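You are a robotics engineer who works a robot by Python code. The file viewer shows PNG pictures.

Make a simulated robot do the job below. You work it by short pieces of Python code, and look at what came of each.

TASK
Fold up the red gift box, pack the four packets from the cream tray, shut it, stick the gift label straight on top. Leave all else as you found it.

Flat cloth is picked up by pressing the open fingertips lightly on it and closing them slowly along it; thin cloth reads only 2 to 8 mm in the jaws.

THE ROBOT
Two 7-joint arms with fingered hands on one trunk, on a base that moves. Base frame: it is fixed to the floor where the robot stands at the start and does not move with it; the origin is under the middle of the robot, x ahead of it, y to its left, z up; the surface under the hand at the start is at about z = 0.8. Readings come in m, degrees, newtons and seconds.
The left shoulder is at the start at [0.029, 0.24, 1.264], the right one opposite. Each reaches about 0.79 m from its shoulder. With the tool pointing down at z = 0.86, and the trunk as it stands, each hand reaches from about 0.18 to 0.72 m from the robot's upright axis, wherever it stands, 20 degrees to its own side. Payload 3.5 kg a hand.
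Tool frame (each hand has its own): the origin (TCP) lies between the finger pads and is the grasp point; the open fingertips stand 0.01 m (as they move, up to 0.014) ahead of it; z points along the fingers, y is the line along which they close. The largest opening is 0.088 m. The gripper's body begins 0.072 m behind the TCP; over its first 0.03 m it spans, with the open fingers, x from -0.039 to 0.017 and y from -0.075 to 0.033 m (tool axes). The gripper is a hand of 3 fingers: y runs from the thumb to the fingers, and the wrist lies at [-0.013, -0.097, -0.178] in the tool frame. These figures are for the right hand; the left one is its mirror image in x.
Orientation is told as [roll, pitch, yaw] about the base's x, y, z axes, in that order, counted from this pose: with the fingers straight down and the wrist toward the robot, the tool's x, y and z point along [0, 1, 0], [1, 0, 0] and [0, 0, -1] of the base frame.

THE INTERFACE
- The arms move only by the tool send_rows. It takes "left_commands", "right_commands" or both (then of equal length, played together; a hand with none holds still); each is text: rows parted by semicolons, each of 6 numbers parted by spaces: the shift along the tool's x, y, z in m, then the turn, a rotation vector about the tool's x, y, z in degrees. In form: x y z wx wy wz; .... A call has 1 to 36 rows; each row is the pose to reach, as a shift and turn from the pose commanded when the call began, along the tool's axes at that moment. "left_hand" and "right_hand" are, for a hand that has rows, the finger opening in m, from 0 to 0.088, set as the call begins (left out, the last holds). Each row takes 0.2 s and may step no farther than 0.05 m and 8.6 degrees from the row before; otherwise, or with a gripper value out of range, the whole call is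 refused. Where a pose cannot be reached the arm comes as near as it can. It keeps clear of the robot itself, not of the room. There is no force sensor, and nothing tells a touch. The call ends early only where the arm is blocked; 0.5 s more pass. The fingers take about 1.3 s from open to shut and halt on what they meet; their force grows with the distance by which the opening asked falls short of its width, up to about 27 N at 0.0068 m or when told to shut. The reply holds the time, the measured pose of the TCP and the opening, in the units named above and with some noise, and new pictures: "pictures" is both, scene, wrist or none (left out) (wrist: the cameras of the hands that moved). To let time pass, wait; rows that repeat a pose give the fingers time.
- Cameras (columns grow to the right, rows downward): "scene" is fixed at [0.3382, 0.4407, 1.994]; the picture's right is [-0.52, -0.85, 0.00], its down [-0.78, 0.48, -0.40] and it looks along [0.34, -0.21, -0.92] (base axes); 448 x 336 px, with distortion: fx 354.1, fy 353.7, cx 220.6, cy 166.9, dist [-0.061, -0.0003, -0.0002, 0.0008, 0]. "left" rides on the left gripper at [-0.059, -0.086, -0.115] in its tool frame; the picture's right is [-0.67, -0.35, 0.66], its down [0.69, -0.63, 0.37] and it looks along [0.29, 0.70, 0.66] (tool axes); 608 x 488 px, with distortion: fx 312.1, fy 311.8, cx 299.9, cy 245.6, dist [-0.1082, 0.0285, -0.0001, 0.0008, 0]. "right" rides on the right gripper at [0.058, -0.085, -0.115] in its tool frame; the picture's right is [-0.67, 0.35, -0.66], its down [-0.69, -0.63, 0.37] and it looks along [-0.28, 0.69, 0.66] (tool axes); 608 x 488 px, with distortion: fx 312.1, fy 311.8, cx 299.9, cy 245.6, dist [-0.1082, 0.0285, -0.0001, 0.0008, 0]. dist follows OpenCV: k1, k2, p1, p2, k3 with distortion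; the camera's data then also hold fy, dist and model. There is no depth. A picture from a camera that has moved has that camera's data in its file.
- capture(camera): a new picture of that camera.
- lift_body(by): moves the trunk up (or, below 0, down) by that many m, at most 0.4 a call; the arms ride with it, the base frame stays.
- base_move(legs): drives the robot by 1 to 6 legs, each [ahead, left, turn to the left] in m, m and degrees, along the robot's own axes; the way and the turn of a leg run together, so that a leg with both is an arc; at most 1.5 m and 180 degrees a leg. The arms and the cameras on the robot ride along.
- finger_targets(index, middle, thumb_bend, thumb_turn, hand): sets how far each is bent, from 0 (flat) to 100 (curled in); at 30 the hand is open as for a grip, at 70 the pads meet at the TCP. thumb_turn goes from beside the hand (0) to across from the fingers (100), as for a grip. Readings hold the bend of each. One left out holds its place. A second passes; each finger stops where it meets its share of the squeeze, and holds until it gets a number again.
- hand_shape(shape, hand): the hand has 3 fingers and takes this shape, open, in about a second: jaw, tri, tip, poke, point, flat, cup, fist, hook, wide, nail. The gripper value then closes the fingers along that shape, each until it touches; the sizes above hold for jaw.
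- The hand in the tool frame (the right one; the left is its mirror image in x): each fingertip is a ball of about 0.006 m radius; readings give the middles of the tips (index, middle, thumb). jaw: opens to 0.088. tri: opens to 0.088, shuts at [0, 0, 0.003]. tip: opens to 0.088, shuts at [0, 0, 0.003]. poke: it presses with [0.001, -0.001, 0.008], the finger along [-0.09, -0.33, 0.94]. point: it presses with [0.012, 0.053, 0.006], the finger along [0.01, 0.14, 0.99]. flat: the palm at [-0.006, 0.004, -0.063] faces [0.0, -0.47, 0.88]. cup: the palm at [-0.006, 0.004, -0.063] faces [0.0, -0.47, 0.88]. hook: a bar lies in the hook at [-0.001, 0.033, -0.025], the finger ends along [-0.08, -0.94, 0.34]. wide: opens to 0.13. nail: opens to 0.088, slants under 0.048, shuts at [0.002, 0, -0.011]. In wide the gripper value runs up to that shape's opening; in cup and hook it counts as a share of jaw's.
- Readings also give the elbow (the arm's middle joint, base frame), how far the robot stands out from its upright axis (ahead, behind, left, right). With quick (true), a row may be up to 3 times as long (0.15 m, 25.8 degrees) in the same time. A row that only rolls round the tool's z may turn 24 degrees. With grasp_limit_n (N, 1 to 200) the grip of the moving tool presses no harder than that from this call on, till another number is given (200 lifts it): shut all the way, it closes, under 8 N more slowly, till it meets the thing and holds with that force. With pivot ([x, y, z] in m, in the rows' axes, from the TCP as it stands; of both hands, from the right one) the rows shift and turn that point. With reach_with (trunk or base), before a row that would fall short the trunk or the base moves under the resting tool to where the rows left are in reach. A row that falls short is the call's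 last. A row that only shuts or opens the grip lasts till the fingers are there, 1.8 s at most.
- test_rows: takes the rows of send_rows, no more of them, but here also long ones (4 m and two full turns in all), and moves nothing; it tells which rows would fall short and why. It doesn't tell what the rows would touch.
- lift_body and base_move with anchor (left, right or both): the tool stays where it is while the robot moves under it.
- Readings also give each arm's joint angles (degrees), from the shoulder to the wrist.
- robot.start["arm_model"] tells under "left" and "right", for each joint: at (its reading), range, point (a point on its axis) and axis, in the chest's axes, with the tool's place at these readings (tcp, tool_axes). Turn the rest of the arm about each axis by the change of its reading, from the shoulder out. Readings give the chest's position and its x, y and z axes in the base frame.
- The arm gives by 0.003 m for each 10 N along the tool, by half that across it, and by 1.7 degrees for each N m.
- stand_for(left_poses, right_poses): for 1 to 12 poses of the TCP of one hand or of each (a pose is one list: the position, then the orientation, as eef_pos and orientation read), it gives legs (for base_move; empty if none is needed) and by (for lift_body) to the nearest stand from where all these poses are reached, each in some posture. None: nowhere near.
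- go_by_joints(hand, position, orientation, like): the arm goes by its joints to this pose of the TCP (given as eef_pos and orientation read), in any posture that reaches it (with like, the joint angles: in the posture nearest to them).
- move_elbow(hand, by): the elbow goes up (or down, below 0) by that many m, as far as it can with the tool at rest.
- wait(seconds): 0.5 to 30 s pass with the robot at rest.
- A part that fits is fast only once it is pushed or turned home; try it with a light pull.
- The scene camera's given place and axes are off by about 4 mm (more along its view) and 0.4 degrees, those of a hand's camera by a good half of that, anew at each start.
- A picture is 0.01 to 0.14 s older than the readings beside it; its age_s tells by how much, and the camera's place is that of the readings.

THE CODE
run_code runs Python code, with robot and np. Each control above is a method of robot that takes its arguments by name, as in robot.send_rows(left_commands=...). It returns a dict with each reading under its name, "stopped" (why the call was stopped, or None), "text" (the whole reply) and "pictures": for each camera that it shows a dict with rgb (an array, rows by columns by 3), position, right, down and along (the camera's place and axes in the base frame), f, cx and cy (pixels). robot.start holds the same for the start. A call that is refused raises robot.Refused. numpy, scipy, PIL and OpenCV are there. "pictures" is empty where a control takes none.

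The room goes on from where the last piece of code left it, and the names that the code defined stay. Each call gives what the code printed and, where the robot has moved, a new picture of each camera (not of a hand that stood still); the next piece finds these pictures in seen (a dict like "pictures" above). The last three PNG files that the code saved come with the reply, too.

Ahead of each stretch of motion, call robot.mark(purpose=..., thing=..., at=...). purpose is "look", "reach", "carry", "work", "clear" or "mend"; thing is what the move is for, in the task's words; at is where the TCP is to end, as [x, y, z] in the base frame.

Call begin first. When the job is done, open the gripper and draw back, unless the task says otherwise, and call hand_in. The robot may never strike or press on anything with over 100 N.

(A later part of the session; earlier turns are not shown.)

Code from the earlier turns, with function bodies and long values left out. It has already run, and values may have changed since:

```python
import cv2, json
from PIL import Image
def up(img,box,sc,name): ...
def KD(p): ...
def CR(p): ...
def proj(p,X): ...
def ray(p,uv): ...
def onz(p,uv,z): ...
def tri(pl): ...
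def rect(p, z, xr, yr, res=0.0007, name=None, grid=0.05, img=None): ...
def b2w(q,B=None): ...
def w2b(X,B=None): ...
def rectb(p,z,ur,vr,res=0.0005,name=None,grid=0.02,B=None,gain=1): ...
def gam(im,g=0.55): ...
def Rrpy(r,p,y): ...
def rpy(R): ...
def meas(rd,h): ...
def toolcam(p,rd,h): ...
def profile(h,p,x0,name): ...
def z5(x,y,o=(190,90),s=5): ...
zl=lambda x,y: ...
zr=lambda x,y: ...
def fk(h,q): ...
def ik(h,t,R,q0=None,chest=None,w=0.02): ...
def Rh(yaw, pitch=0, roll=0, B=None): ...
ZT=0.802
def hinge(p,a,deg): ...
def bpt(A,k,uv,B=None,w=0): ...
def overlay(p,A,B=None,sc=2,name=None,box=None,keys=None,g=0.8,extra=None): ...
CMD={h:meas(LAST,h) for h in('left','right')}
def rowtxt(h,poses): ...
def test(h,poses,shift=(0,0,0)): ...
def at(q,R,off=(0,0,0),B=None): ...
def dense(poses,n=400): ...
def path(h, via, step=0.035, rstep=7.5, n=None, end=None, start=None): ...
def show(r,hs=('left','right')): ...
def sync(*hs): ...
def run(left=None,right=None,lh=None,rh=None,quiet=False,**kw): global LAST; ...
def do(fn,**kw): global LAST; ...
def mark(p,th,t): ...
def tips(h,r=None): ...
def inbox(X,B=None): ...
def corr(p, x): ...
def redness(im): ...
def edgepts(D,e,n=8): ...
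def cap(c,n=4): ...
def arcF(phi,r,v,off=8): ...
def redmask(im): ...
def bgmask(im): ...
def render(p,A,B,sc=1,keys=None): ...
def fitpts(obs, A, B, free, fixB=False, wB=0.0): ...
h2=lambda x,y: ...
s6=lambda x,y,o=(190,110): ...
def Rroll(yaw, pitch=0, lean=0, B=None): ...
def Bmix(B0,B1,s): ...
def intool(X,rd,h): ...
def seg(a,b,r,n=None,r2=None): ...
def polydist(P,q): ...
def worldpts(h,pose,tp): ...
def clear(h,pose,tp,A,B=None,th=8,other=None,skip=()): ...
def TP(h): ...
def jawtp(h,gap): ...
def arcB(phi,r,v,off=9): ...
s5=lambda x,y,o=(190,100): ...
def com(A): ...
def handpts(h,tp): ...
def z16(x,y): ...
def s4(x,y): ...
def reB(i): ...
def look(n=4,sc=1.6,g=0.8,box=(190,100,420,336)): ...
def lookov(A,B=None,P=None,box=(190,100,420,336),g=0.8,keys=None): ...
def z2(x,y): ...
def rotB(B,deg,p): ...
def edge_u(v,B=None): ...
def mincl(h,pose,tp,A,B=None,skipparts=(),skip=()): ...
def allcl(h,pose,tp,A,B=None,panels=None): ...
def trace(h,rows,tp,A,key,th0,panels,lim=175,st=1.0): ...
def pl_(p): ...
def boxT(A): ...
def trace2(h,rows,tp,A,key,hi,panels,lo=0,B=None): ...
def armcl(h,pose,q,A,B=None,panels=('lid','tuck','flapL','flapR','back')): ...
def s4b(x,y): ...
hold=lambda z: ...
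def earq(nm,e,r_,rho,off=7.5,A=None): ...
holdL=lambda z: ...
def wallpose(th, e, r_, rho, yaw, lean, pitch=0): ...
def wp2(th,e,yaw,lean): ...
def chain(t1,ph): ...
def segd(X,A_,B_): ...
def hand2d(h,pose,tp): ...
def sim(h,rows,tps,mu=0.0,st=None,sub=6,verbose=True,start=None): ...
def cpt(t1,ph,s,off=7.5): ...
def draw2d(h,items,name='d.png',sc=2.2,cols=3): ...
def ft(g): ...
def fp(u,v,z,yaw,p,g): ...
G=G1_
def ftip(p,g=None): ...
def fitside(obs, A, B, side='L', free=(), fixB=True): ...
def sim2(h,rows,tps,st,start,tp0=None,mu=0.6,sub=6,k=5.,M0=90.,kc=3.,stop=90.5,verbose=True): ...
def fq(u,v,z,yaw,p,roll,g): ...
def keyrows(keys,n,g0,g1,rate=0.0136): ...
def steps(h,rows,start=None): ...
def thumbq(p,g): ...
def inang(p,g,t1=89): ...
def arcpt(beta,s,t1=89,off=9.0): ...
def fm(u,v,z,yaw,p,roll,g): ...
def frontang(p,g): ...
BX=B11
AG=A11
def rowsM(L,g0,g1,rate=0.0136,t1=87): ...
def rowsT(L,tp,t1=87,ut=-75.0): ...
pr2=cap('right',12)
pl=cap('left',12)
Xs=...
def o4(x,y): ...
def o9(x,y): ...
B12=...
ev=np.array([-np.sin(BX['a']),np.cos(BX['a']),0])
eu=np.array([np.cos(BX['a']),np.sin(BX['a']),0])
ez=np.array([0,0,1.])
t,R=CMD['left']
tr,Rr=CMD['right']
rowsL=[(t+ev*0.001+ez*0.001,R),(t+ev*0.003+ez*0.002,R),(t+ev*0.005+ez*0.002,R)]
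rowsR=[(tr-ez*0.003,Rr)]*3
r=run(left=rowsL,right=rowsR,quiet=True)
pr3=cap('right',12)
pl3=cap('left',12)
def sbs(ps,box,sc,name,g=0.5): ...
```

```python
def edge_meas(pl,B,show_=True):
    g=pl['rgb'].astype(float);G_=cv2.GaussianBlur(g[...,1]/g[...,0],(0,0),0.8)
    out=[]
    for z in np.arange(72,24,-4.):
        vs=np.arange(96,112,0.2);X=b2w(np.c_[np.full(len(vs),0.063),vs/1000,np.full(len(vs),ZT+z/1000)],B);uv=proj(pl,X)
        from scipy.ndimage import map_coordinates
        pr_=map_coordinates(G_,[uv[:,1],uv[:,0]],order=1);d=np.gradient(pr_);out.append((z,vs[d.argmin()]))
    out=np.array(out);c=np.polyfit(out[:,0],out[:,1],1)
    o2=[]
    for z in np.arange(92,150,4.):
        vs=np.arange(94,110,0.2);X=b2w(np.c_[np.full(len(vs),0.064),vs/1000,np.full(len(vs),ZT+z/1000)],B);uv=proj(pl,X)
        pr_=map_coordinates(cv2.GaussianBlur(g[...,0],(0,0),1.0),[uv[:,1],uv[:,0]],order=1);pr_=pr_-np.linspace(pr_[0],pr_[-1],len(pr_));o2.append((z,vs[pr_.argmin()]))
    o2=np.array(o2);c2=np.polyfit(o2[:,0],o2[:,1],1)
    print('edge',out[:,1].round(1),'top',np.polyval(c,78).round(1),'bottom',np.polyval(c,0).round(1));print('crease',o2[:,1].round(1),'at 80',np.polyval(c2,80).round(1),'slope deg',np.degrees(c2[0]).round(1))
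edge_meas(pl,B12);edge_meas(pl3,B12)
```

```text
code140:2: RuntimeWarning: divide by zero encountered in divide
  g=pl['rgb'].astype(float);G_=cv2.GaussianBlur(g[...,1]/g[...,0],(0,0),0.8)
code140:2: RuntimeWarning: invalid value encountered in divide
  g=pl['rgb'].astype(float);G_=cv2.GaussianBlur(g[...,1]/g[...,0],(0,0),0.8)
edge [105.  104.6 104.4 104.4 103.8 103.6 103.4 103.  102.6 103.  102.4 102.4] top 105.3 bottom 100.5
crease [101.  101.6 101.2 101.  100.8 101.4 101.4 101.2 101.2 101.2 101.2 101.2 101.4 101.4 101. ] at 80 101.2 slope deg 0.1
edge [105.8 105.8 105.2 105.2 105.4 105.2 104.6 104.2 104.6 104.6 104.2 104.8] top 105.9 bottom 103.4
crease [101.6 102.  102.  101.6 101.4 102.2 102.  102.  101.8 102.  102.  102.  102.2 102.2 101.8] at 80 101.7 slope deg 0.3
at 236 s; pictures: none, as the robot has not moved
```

```python
t,R=CMD['left']
rowsL=[(t+ev*0.0015,R),(t+ev*0.0035-ez*0.001,R)]
r=run(left=rowsL,quiet=True);show(r)
print([l for l in r['text'].split('\n') if not l.startswith(('left','right','stands','trunk','chest'))])
pr4=cap('right',12);pl4=cap('left',12)
edge_meas(pl4,B12)
sbs([pr3,pr4],(255,30,430,170),5,'r.png');sbs([pl3,pl4],(150,130,290,240),6,'l.png')
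```

```text
{"left joints allow a turn about the tool's z of": [350.0, -30.0]}
left pos [0.409  0.1608 0.8229] box [-63.3  98.9  20.9] rpy [8.4, -4.2, -6.6] err mm [ 2.5 -3.6  0.4] deg [ 0.4 -0.2 -0.6] gap 0.0229 bend [71.0, 59.0, 63.0, 100.0]
   tips [[-4.9, 7.2, -0.3], [9.9, 19.7, 1.1], [-2.0, -6.6, -0.5]] q [-4.7, 14.2, -34.6, 114.9, 4.0, -81.7, 53.4]
right pos [ 0.4734 -0.0337  0.8132] box [ 21.1 -87.7  11.2] rpy [-7.9, -3.0, 69.6] err mm [ 1.3 -0.2  8.2] deg [-0.  -0.4 -0. ] gap 0.0001 bend [72.0, 73.0, 62.0, 100.0]
   tips [[4.5, -2.6, 2.6], [-7.6, -2.6, 1.7], [0.5, -11.3, 0.7]] q [23.6, 28.3, -44.4, 93.8, 61.4, -57.9, -13.7]
['clock: 236.6', 'robot x, y, heading: [0.0592, 0.0289, 0.0]']
edge [110.2 110.  110.  110.  109.4 109.6 110.  109.4 109.6 109.4 109.4 109.4] top 110.2 bottom 108.8
crease [105.8 106.  106.2 105.6 105.6 106.2 106.2 106.  105.8 106.  106.  106.  106.2 106.4 106. ] at 80 105.8 slope deg 0.3
at 237 s; pictures: scene, left, r.png, l.png
```

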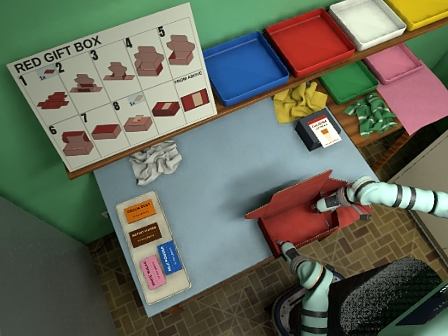

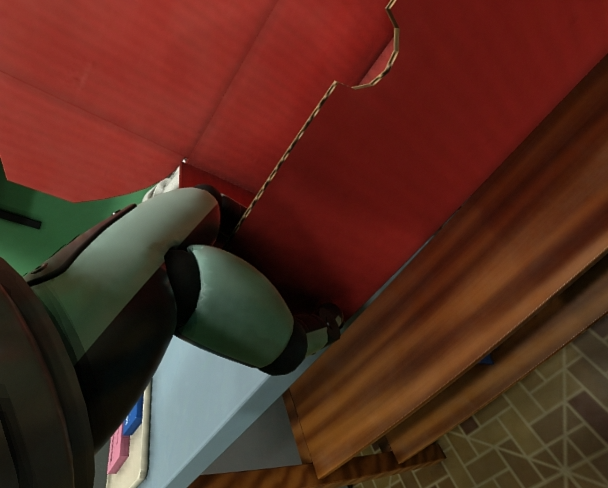

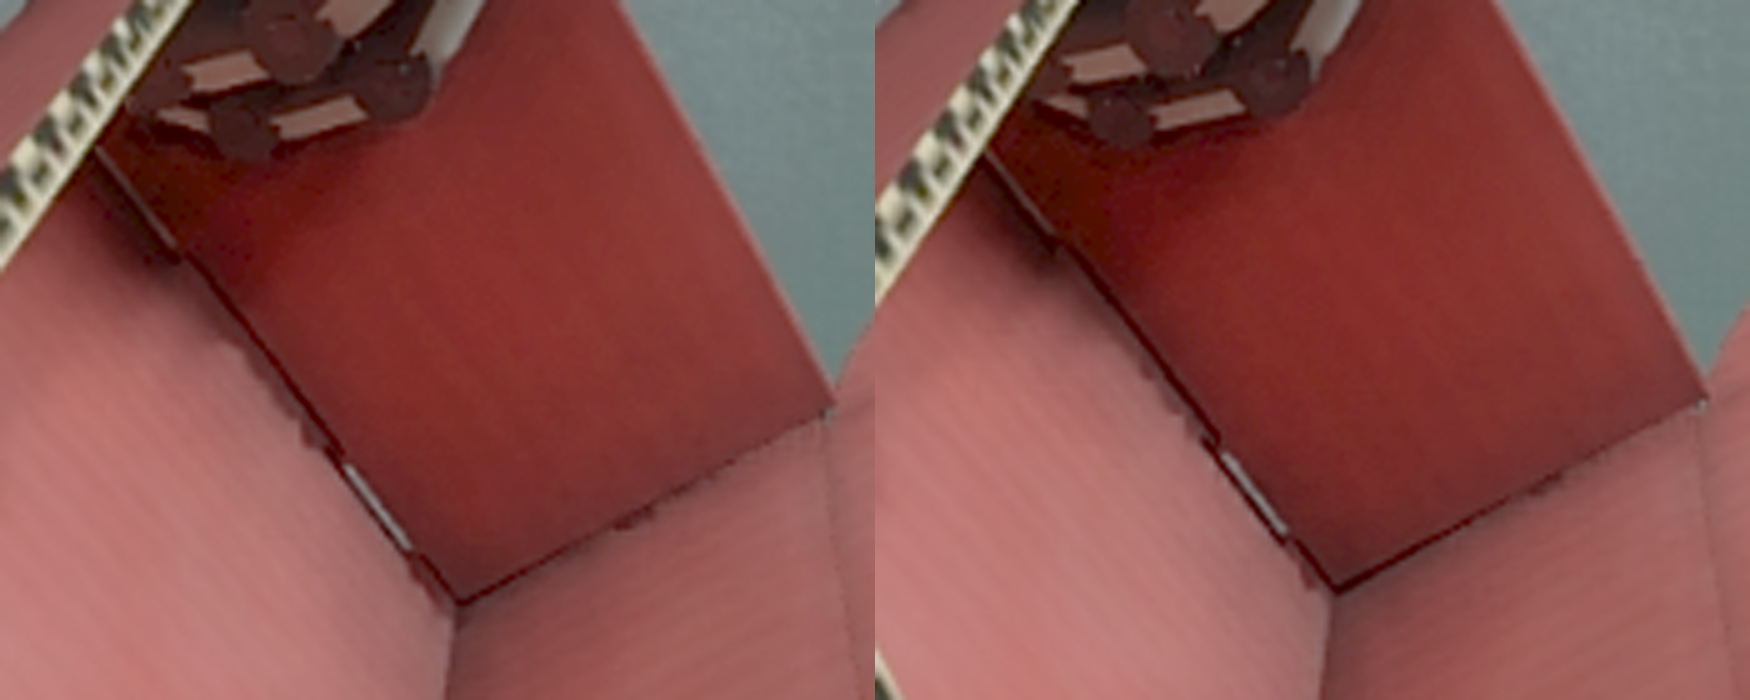

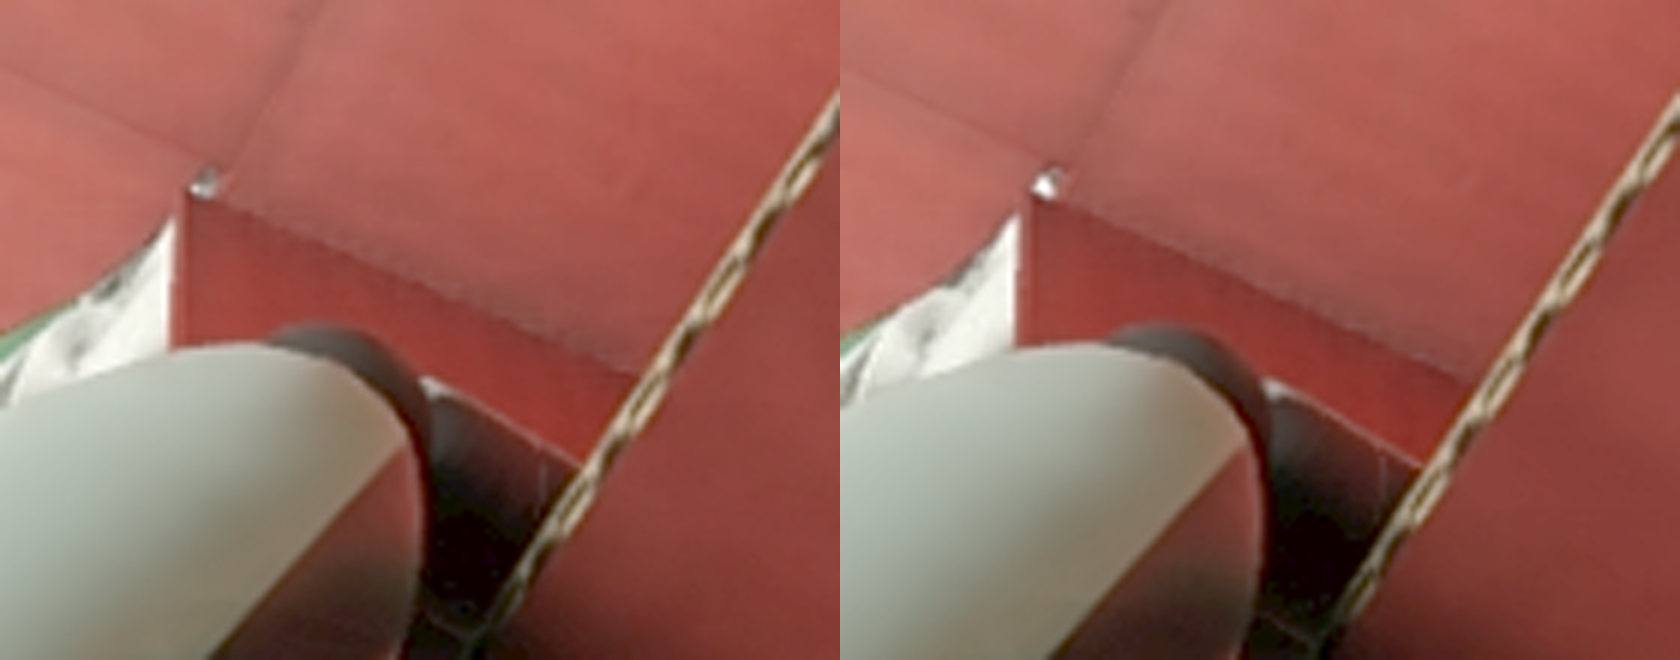

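```python
t,R=CMD['left']
rowsL=[(t-ez*0.003,R),(t-ez*0.006,R),(t-ez*0.006-ev*0.004+eu*0.001,R),(t-ez*0.003-ev*0.010+eu*0.002,R)]
r=run(left=rowsL,quiet=True);show(r)
print([l for l in r['text'].split('\n') if not l.startswith(('left','right','stands','trunk','chest'))])
pr5=cap('right',12);pl5=cap('left',12)
B13=dict(c=B12['c']+ev[:2]*0.004,a=B12['a'])
edge_meas(pl5,B13)
sbs([pr4,pr5],(255,30,430,170),5,'r.png');sbs([pl4,pl5],(150,130,290,240),6,'l.png')
```

```text
{"left joints allow a turn about the tool's z of": [350.0, -30.0]}
left pos [0.4074 0.1532 0.8194] box [-64.1  91.2  17.4] rpy [8.3, -4.2, -6.4] err mm [-0.1 -1.  -0.1] deg [ 0.3 -0.2 -0.4] gap 0.0234 bend [71.0, 59.0, 61.0, 100.0]
   tips [[-4.9, 7.2, -0.3], [10.4, 20.1, 1.5], [-2.7, -8.2, -1.0]] q [-4.5, 12.8, -35.3, 113.5, 2.5, -81.4, 53.9]
right pos [ 0.4734 -0.0334  0.8132] box [ 21.1 -87.4  11.2] rpy [-7.9, -2.9, 69.4] err mm [1.3 0.1 8.2] deg [-0.1 -0.4 -0.2] gap 0.0001 bend [72.0, 73.0, 62.0, 100.0]
   tips [[4.5, -2.6, 2.6], [-7.6, -2.6, 1.7], [0.5, -11.3, 0.7]] q [23.6, 28.3, -44.3, 93.8, 61.4, -57.8, -13.7]
['clock: 238.5', 'robot x, y, heading: [0.0592, 0.0289, 0.0]']
edge [105.  104.  104.  103.4 103.  110.8 111.2 111.8 111.2 100.8 110.4 111.2] top 103.1 bottom 114.6
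crease [101.6 101.8 102.2 101.4 101.2 101.8 102.2 101.8 101.4 101.6 102.  101.6 102.2 102.2 101.8] at 80 101.6 slope deg 0.3
at 239 s; pictures: scene, left, r.png, l.png
```

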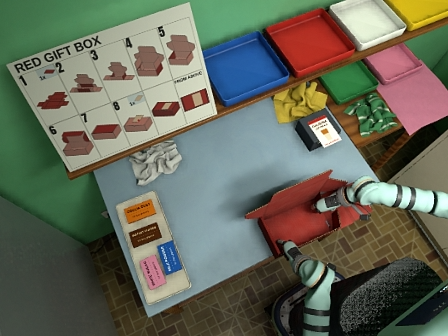

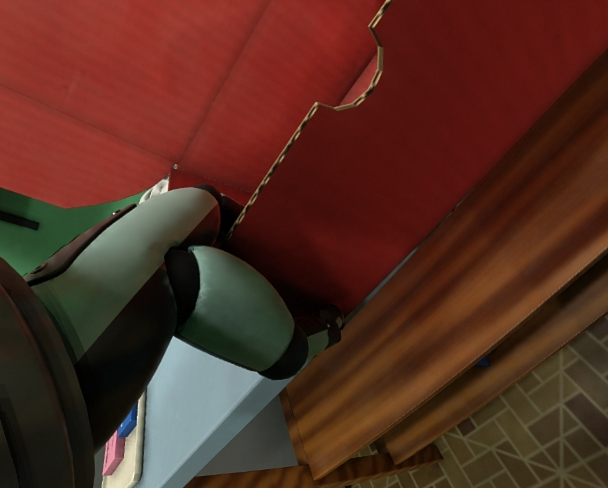

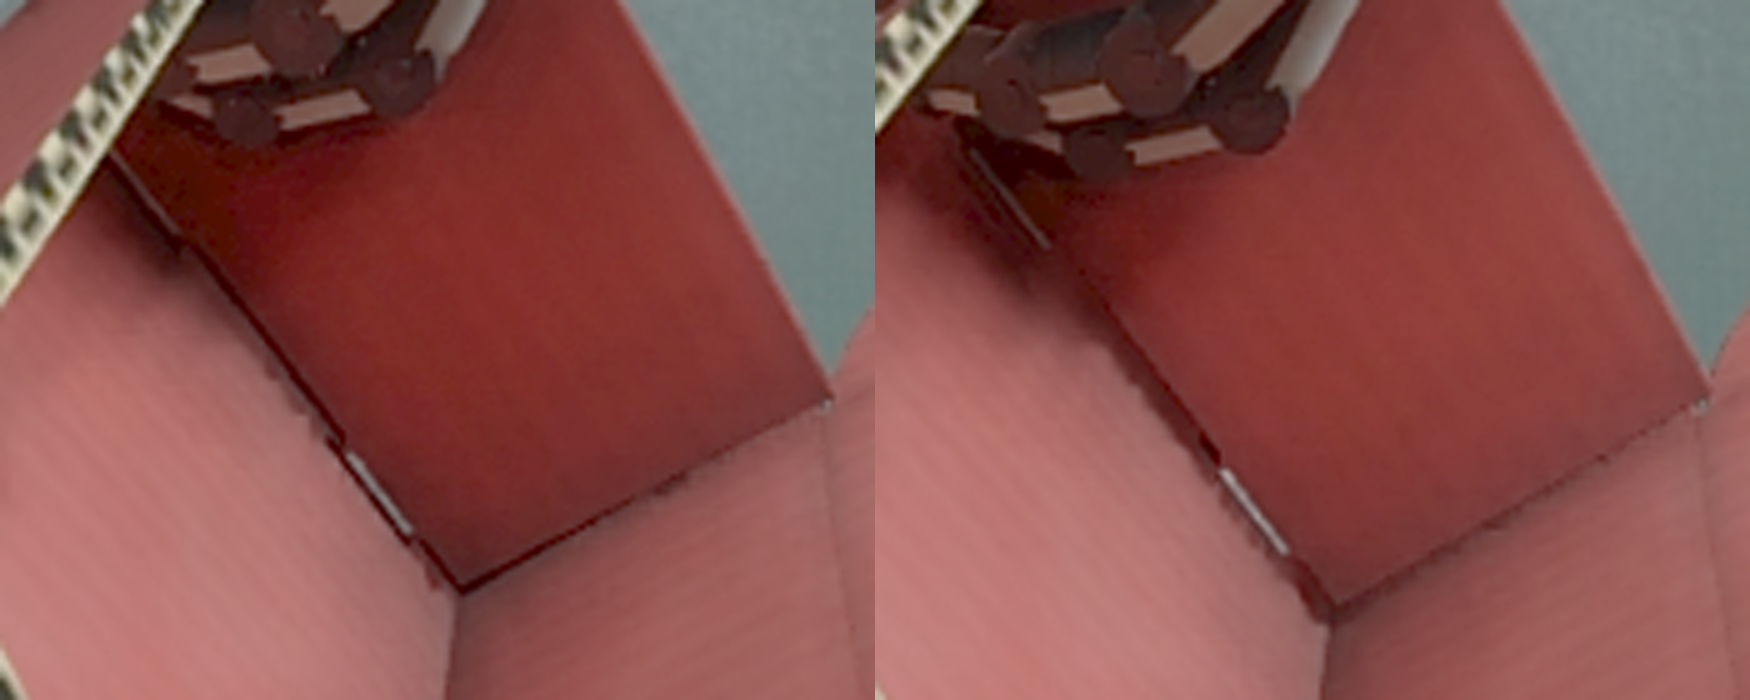

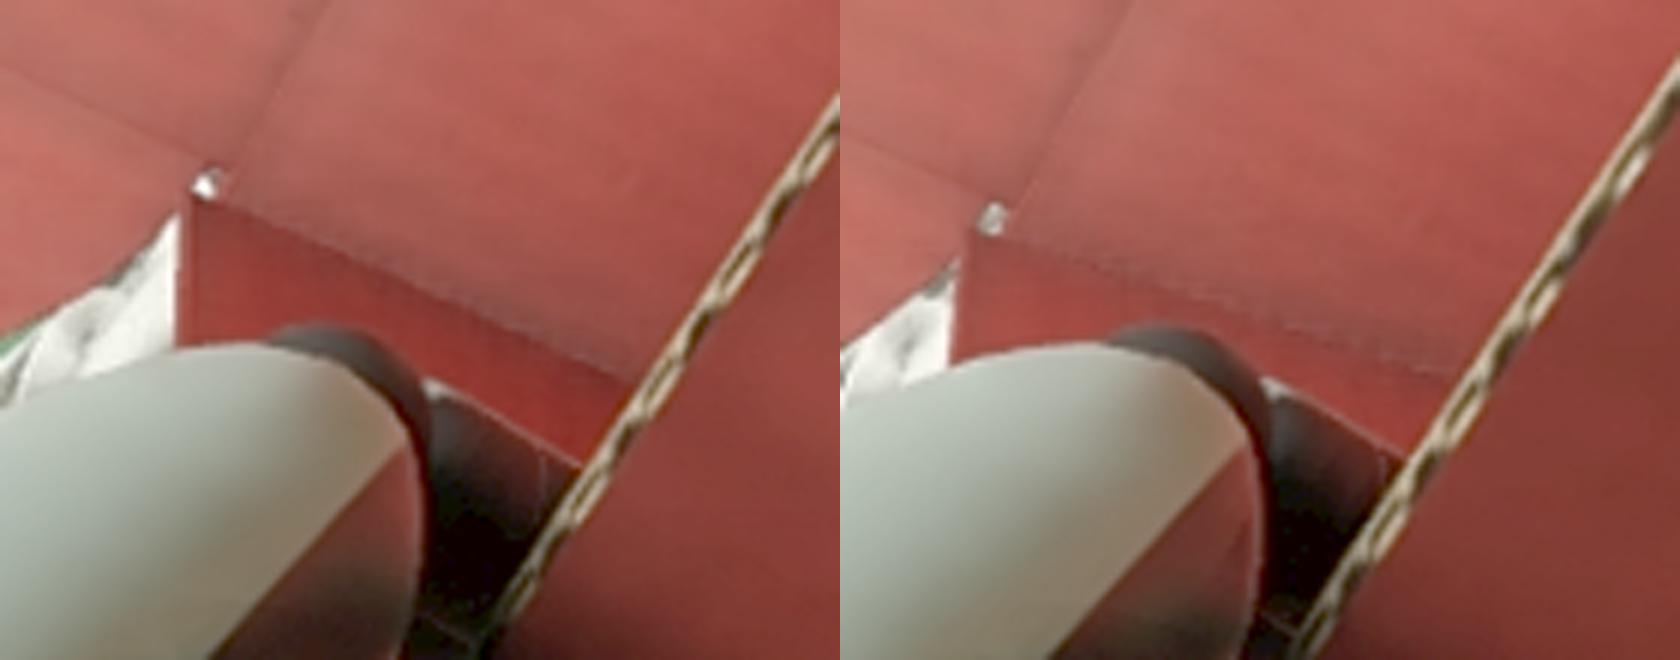

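```python
P={'left':pl5,'right':pr5,'scene':cap('scene',8)}
AG.update(front=87,outL=89,spL=87,inL=87)
lookov(AG,B13,P=P);print(B13)
```

```text
{'c': array([0.4619, 0.0642]), 'a': np.float64(-0.14483067322083987)}
at 239 s; pictures: s.png, l.png, r.png
```

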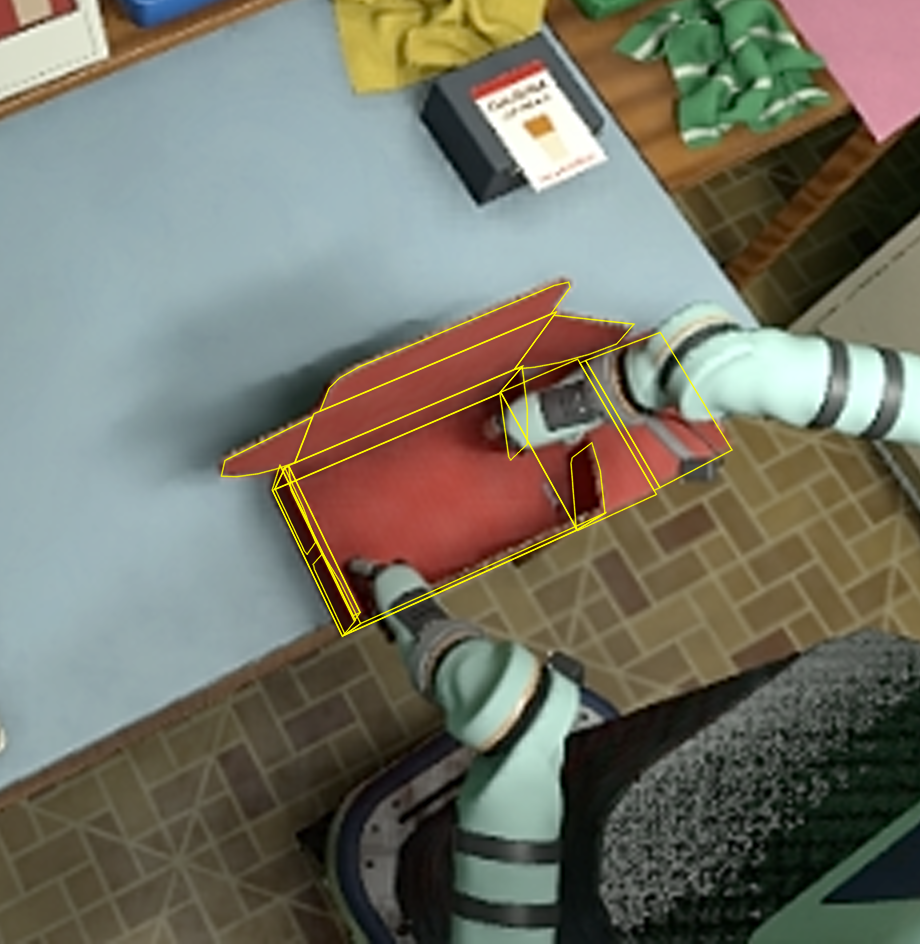

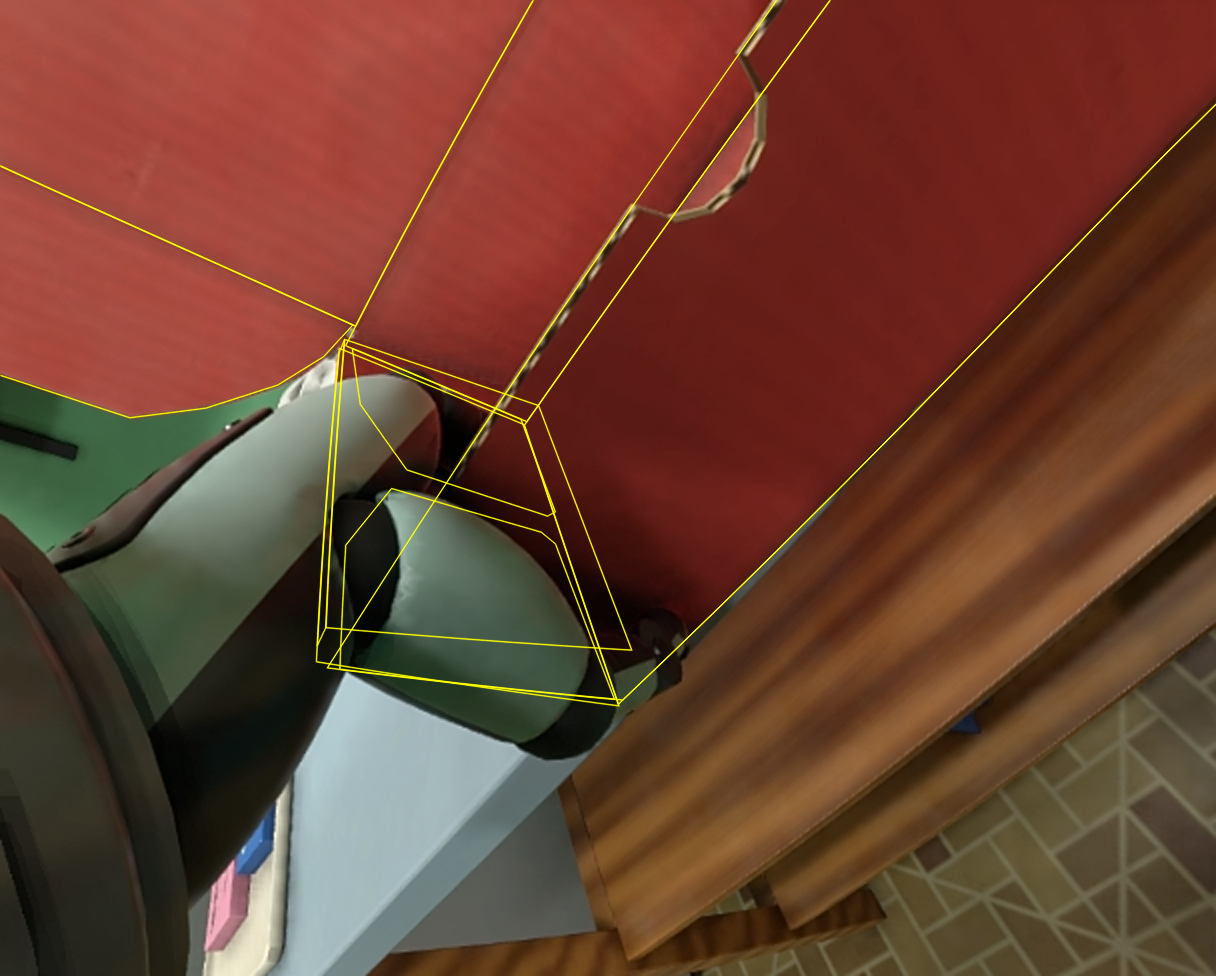

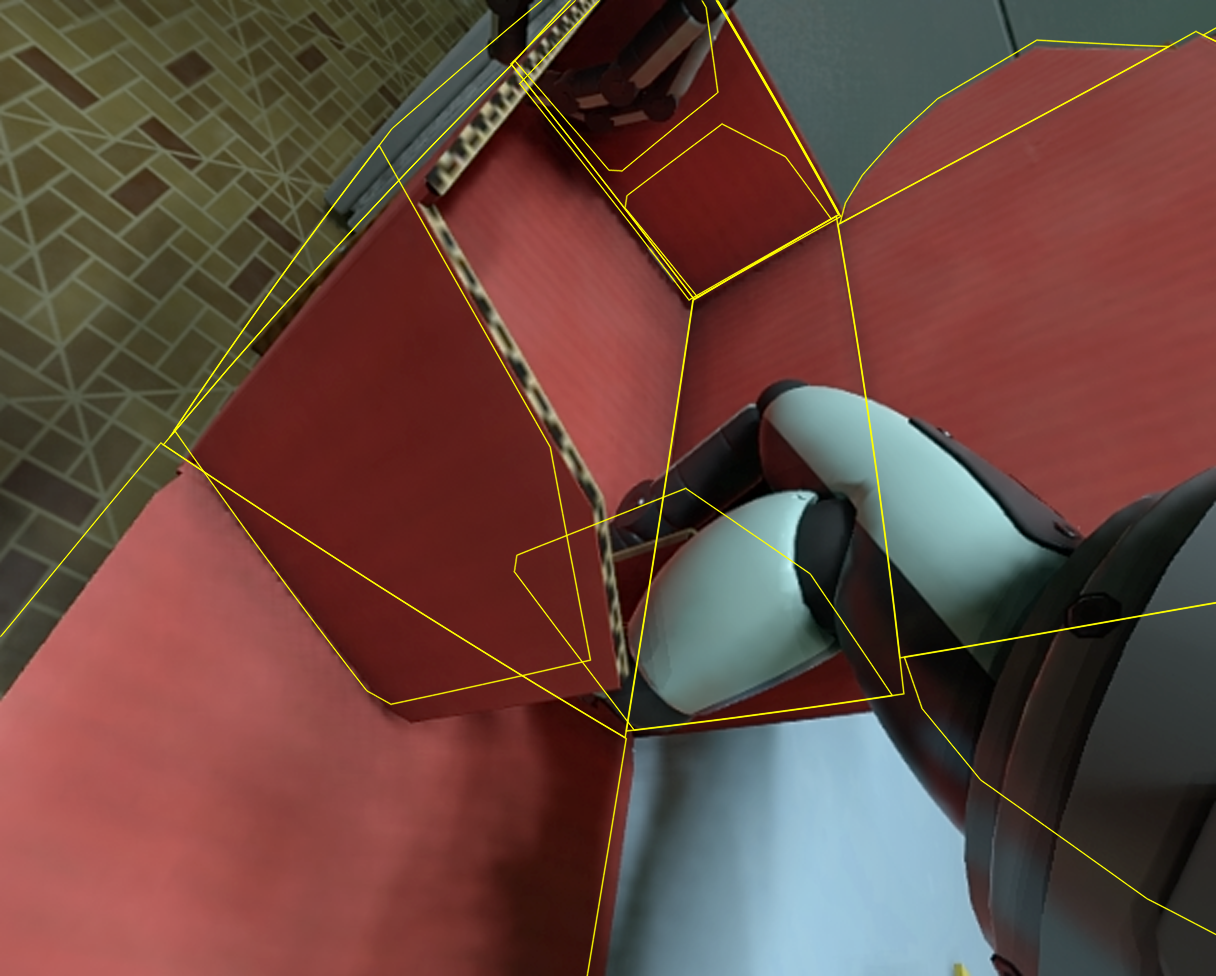

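```python
obs=[(P['right'],z2(178,471),'base',(-68,-112.5)),(P['right'],z2(633,742),'base',(67.5,-111.5)),(P['right'],z2(435,185),'front',(-146,-110.5)),(P['right'],z2(841,220),'back',(146,104)),
(P['left'],z2(351,332),'back',(146,103)),(P['left'],z2(741,52),'front',(-146,-12.5)),(P['left'],z2(631,208),'front',(-146,12.5)),(P['scene'],s4(343,634),'base',(-68,113.5)),(P['scene'],s4(272,490),'base',(68,113.5)),(P['scene'],s4(733,446),'inR',(-60.5,-275))]
A14,B14=fitpts(obs,AG,B13,['front'])
BX=B14;AG=A14;ev=np.array([-np.sin(BX['a']),np.cos(BX['a']),0]);eu=np.array([np.cos(BX['a']),np.sin(BX['a']),0])
print(inbox(tips('left')),inbox(tips('right')),[round(edge_u(v)) for v in(-275,-192,-112,0,112)])
LE=[(76,54,-42,-2,-4,7),(68,50,-38,-7,-4,6),(61,47,-35,-14,-4,4),(57,45,-33,-22,-4,3),(56,44,-32,-30,-4,2),(55,44,-31,-38,-4,1),(55,44,-29,-46,-4,0),(55,44,-27,-54,-4,0),(56,45,-23,-62,-3,0),(58,47,-18,-70,-3,0),(60,49,-12,-77,-2,0),(63,52,-6,-83,-1,0),(66,56,0,-88,0,0),(68,59,5,-90,0,0)]
pE,gE=rowsM(LE,0.028,G,t1=88)
for p,g,l in zip(pE,gE,LE):
    A=dict(AG,front=80,outL=88,spL=(l[0]+92)/2,inL=(l[0]+92)/2)
    print(inbox(p[0]).round(),thumbq(p,g).round(),{k:v[:2] for k,v in allcl('left',p,jawtp('left',g),A,panels=['front','efL','inL','spL','outL','lid','flapL','back','base']).items() if v[0]<15})
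print(steps('left',pE),test('left',pE))
```

```text
c [0.4634 0.0629] yaw -7.59 {'front': 88.8} res [2.2 1.1 0.9 1.9 2.  3.5 1.9 1.1 1.1 3.1]
[[-60.1  77.3  17.5]
 [-47.6  93.   18.9]
 [-75.6  79.1  17.4]] [[  18.1  -95.6    7.9]
 [  29.6  -98.4   10.4]
 [  19.7 -105.1    9.9]] [-37, -40, -43, -48, -52]
[-69.  79.  30.] [-97.  80.  26.] {'index': (13.1, 'inL'), 'middle': (-0.0, 'inL'), 'thumb': (4.9, 'front')}
[-72.  77.  37.] [-107.   82.   33.] {'index': (12.3, 'inL'), 'middle': (-0.0, 'inL'), 'thumb': (11.1, 'front')}
[-75.  79.  44.] [-114.   89.   39.] {'index': (11.4, 'inL'), 'middle': (-0.0, 'inL')}
[-73.  84.  48.] [-110.   99.   43.] {'index': (10.5, 'inL'), 'middle': (0.0, 'inL'), 'thumb': (12.5, 'front')}
[-70.  89.  50.] [-105.  109.   45.] {'index': (9.8, 'inL'), 'middle': (0.0, 'inL'), 'thumb': (8.7, 'front')}
[-67.  94.  51.] [-99. 118.  46.] {'index': (8.9, 'inL'), 'middle': (0.0, 'inL'), 'thumb': (4.3, 'front')}
[-63.  99.  51.] [-90. 128.  46.] {'index': (8.0, 'inL'), 'middle': (0.0, 'inL'), 'thumb': (4.8, 'front')}
[-57. 103.  51.] [-81. 136.  46.] {'index': (6.7, 'inL'), 'middle': (0.0, 'inL'), 'thumb': (7.4, 'outL')}
[-49. 107.  50.] [-68. 142.  46.] {'index': (5.4, 'inL'), 'middle': (-0.0, 'inL'), 'thumb': (10.2, 'outL')}
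[-40. 111.  47.] [-54. 148.  43.] {'index': (4.1, 'inL'), 'middle': (0.0, 'inL'), 'thumb': (14.5, 'outL')}
[-30. 113.  45.] [-38. 152.  41.] {'index': (2.7, 'inL'), 'middle': (0.0, 'inL')}
[-20. 116.  41.] [-25. 155.  38.] {'index': (1.5, 'inL'), 'middle': (-0.0, 'inL')}
[-10. 117.  36.] [-12. 157.  34.] {'index': (0.4, 'inL'), 'middle': (0.0, 'inL'), 'palm': (14.0, 'inL')}
[ -4. 118.  32.] [ -4. 158.  30.] {'index': (0.0, 'inL'), 'middle': (0.0, 'inL'), 'palm': (10.4, 'spL'), 'wrist': (14.6, 'flapL')}
(array([13.,  8.,  7.,  7.,  6.,  6.,  7.,  7.,  9., 10., 11., 11., 11.,  8.]), array([3.8, 5.2, 7.4, 8.1, 8.1, 8.1, 8.1, 8. , 8.1, 8. , 7.1, 6.1, 5.1, 2. ])) ['every row is in reach']
at 239 s; pictures: scene
```

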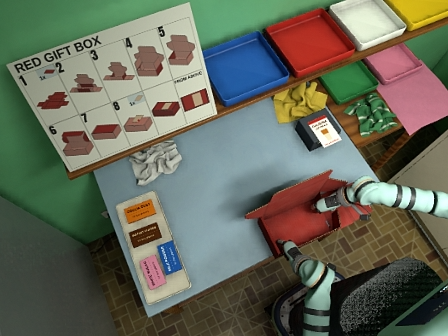

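```python
LE=[(76,54,-43,-2,-4,7),(68,50,-40,-7,-4,6),(61,47,-38,-14,-4,4),(57,45,-37,-22,-4,3),(56,44,-36,-30,-4,2),(55,44,-35,-38,-4,1),(55,44,-34,-46,-4,0),(55,44,-31,-54,-4,0),(56,45,-27,-62,-3,0),(58,47,-21,-70,-3,0),(60,49,-15,-77,-2,0),(63,52,-9,-83,-1,0),(66,56,-4,-88,0,0),(68,59,-1,-90,0,0)]
pE,gE=rowsM(LE,0.028,G,t1=88)
mark('reach','left double wall of the red gift box',pE[-1][0])
r=run(left=pE,lh=G,quiet=True);show(r)
print(inbox(tips('left')))
AG.update(front=81,outL=88,spL=80,inL=80)
P=lookov(AG)
```

```text
{"left joints allow a turn about the tool's z of": [200.0, -150.0]}
left pos [0.4715 0.1806 0.8328] box [ -7.5 117.7  30.8] rpy [0.1, 0.0, -97.7] err mm [ 2.4 -0.6 -1.6] deg [-0.  -0.1 -0.1] gap 0.068 bend [39.0, 38.0, 39.0, 99.0]
   tips [[-5.3, 39.4, 2.4], [8.8, 40.9, 4.2], [-0.4, -39.1, 3.2]] q [37.6, 42.5, -52.8, 82.8, 110.6, -71.5, -50.4]
right pos [ 0.4734 -0.0317  0.813 ] box [ 22.4 -92.5  11. ] rpy [-7.9, -2.9, 69.4] err mm [1.3 1.8 8. ] deg [-0.1 -0.4 -0.2] gap 0.0001 bend [72.0, 73.0, 62.0, 100.0]
   tips [[4.5, -2.6, 2.6], [-7.6, -2.6, 1.7], [0.5, -11.3, 0.7]] q [23.5, 28.3, -44.4, 93.8, 61.3, -57.8, -13.7]
[[-12.9  78.3  28.4]
 [  1.2  76.8  26.6]
 [ -7.8 156.8  27.6]]
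at 242 s; pictures: scene, left, s.png, l.png, r.png
```

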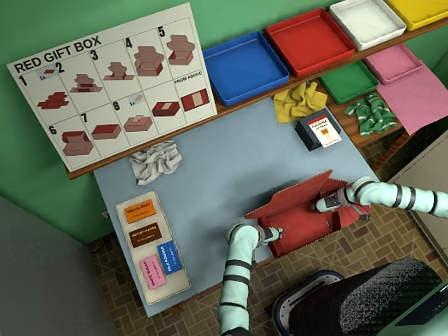

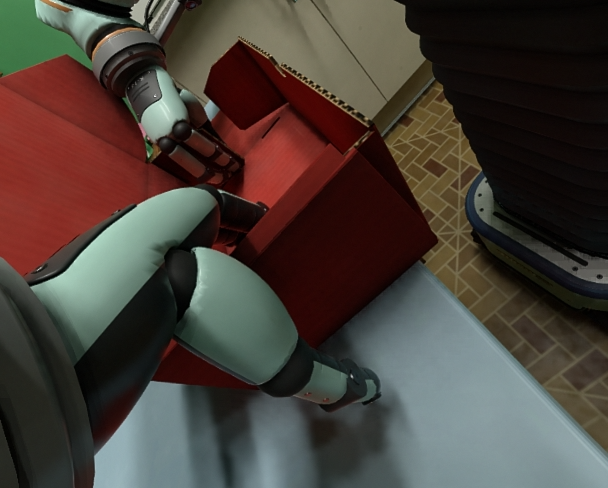

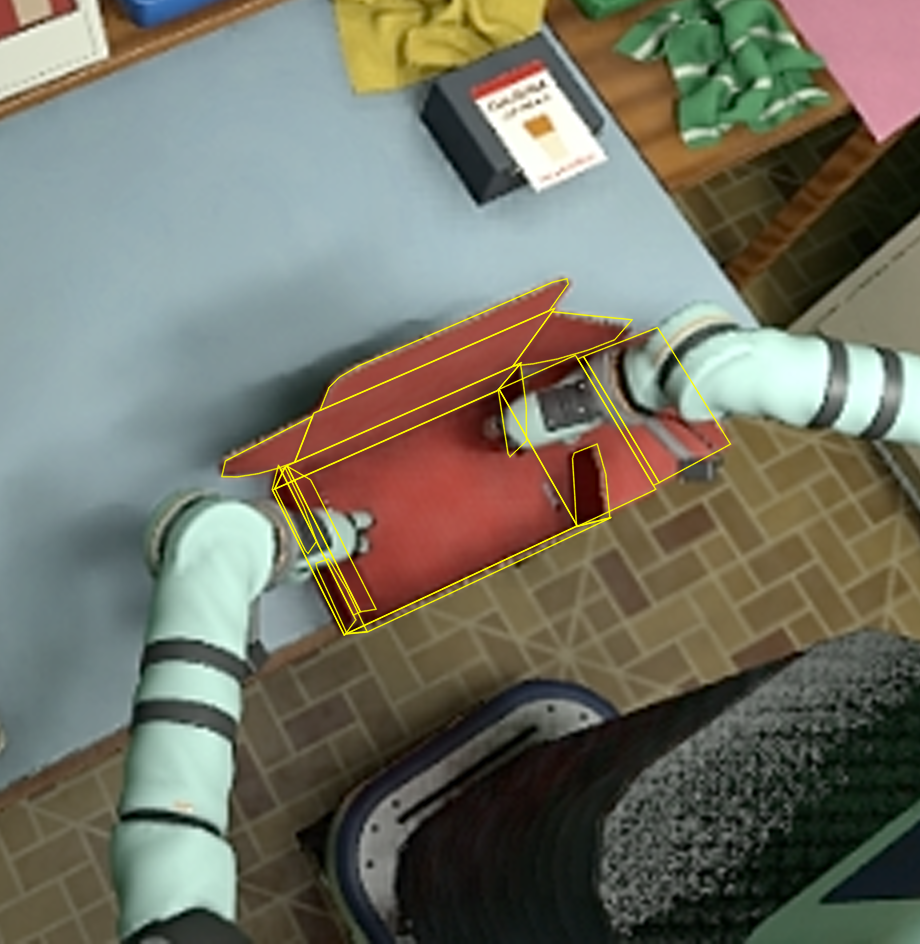

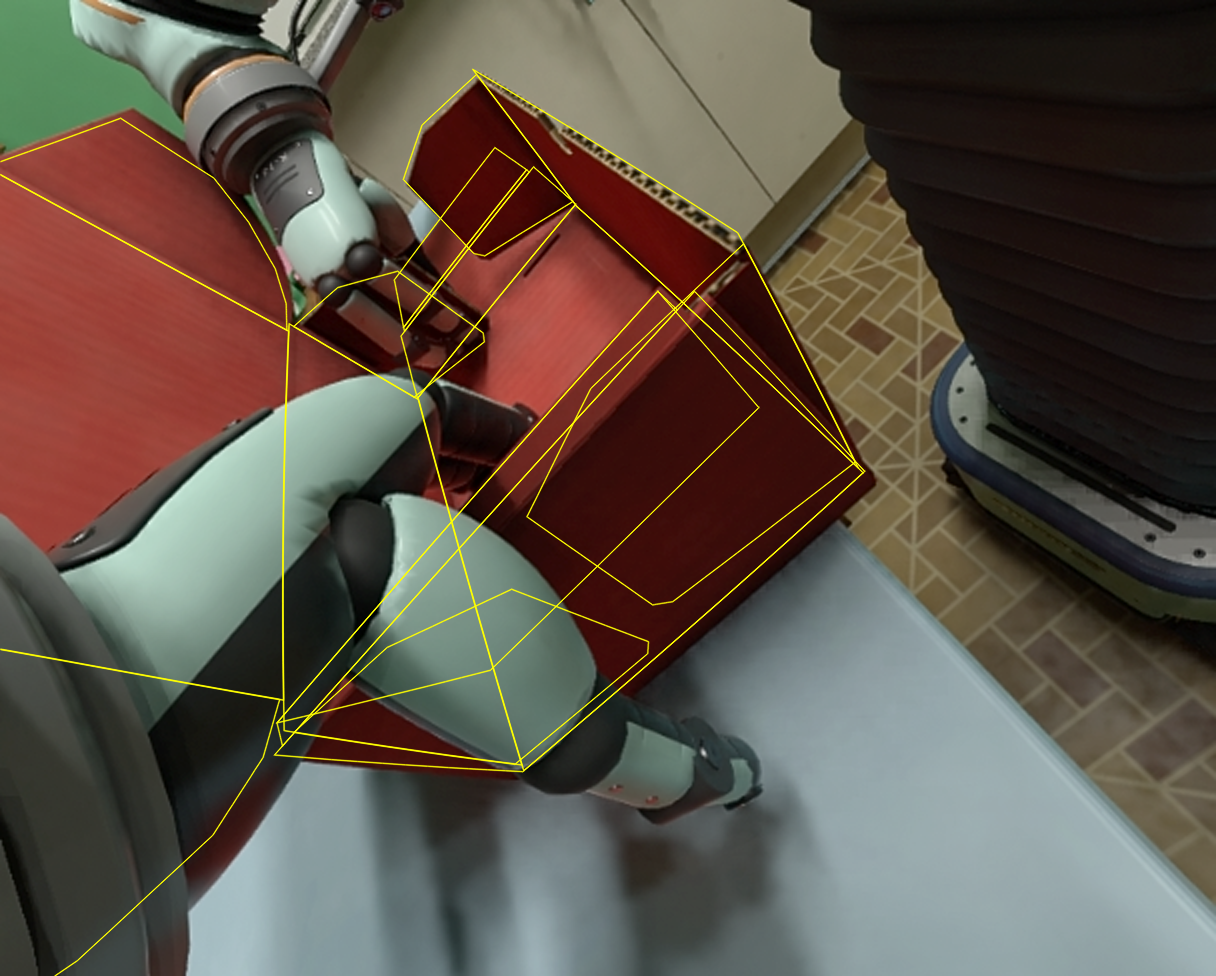

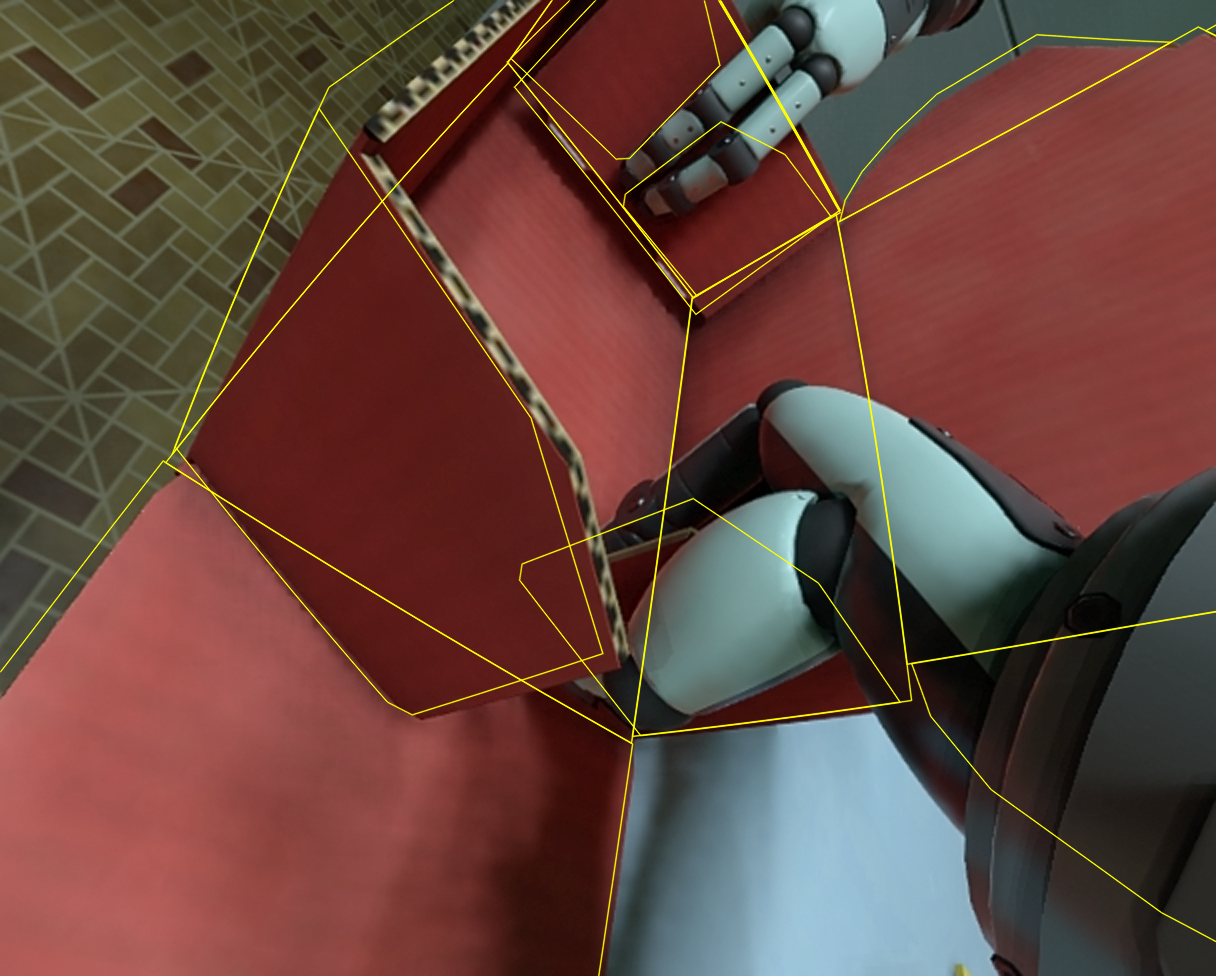

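```python
R90=Rh(-90,0)
rows=[at((-9,v,z),R90) for v,z in((116,30),(113.5,28),(111.5,26.5),(110.5,25.5),(110.5,25.5),(110.5,25.5))]
mark('work','left inner wall of the red gift box',at((-9,110.5,8),R90)[0])
r=run(left=rows,lh=0.0,quiet=True);show(r)
print(inbox(tips('left')))
pr6=cap('right',12);pl6=cap('left',12)
sbs([pr4,pr6],(255,0,440,170),5,'r.png');up(gam(pl6['rgb'],0.6),(100,100,480,440),3,'l.png')
```

```text
{"left joints allow a turn about the tool's z of": [200.0, -150.0]}
left pos [0.4705 0.1744 0.8279] box [ -7.7 111.4  25.9] rpy [0.0, 0.1, -97.7] err mm [1.4 0.7 0.4] deg [ 0.1 -0.  -0.1] gap 0.0546 bend [40.0, 39.0, 48.0, 100.0]
   tips [[-5.6, 38.8, 3.3], [9.3, 40.0, 4.3], [0.1, -24.5, 3.3]] q [37.7, 41.3, -53.2, 82.1, 109.5, -70.8, -50.3]
right pos [ 0.4735 -0.0317  0.813 ] box [ 22.5 -92.5  11. ] rpy [-7.9, -2.9, 69.4] err mm [1.4 1.8 8. ] deg [-0.1 -0.4 -0.2] gap 0.0001 bend [72.0, 73.0, 62.0, 100.0]
   tips [[4.5, -2.6, 2.6], [-7.6, -2.6, 1.7], [0.5, -11.3, 0.7]] q [23.5, 28.3, -44.4, 93.8, 61.3, -57.8, -13.7]
[[-13.4  72.6  22.5]
 [  1.5  71.4  21.5]
 [ -7.5 135.9  22.6]]
at 245 s; pictures: scene, left, r.png, l.png
```

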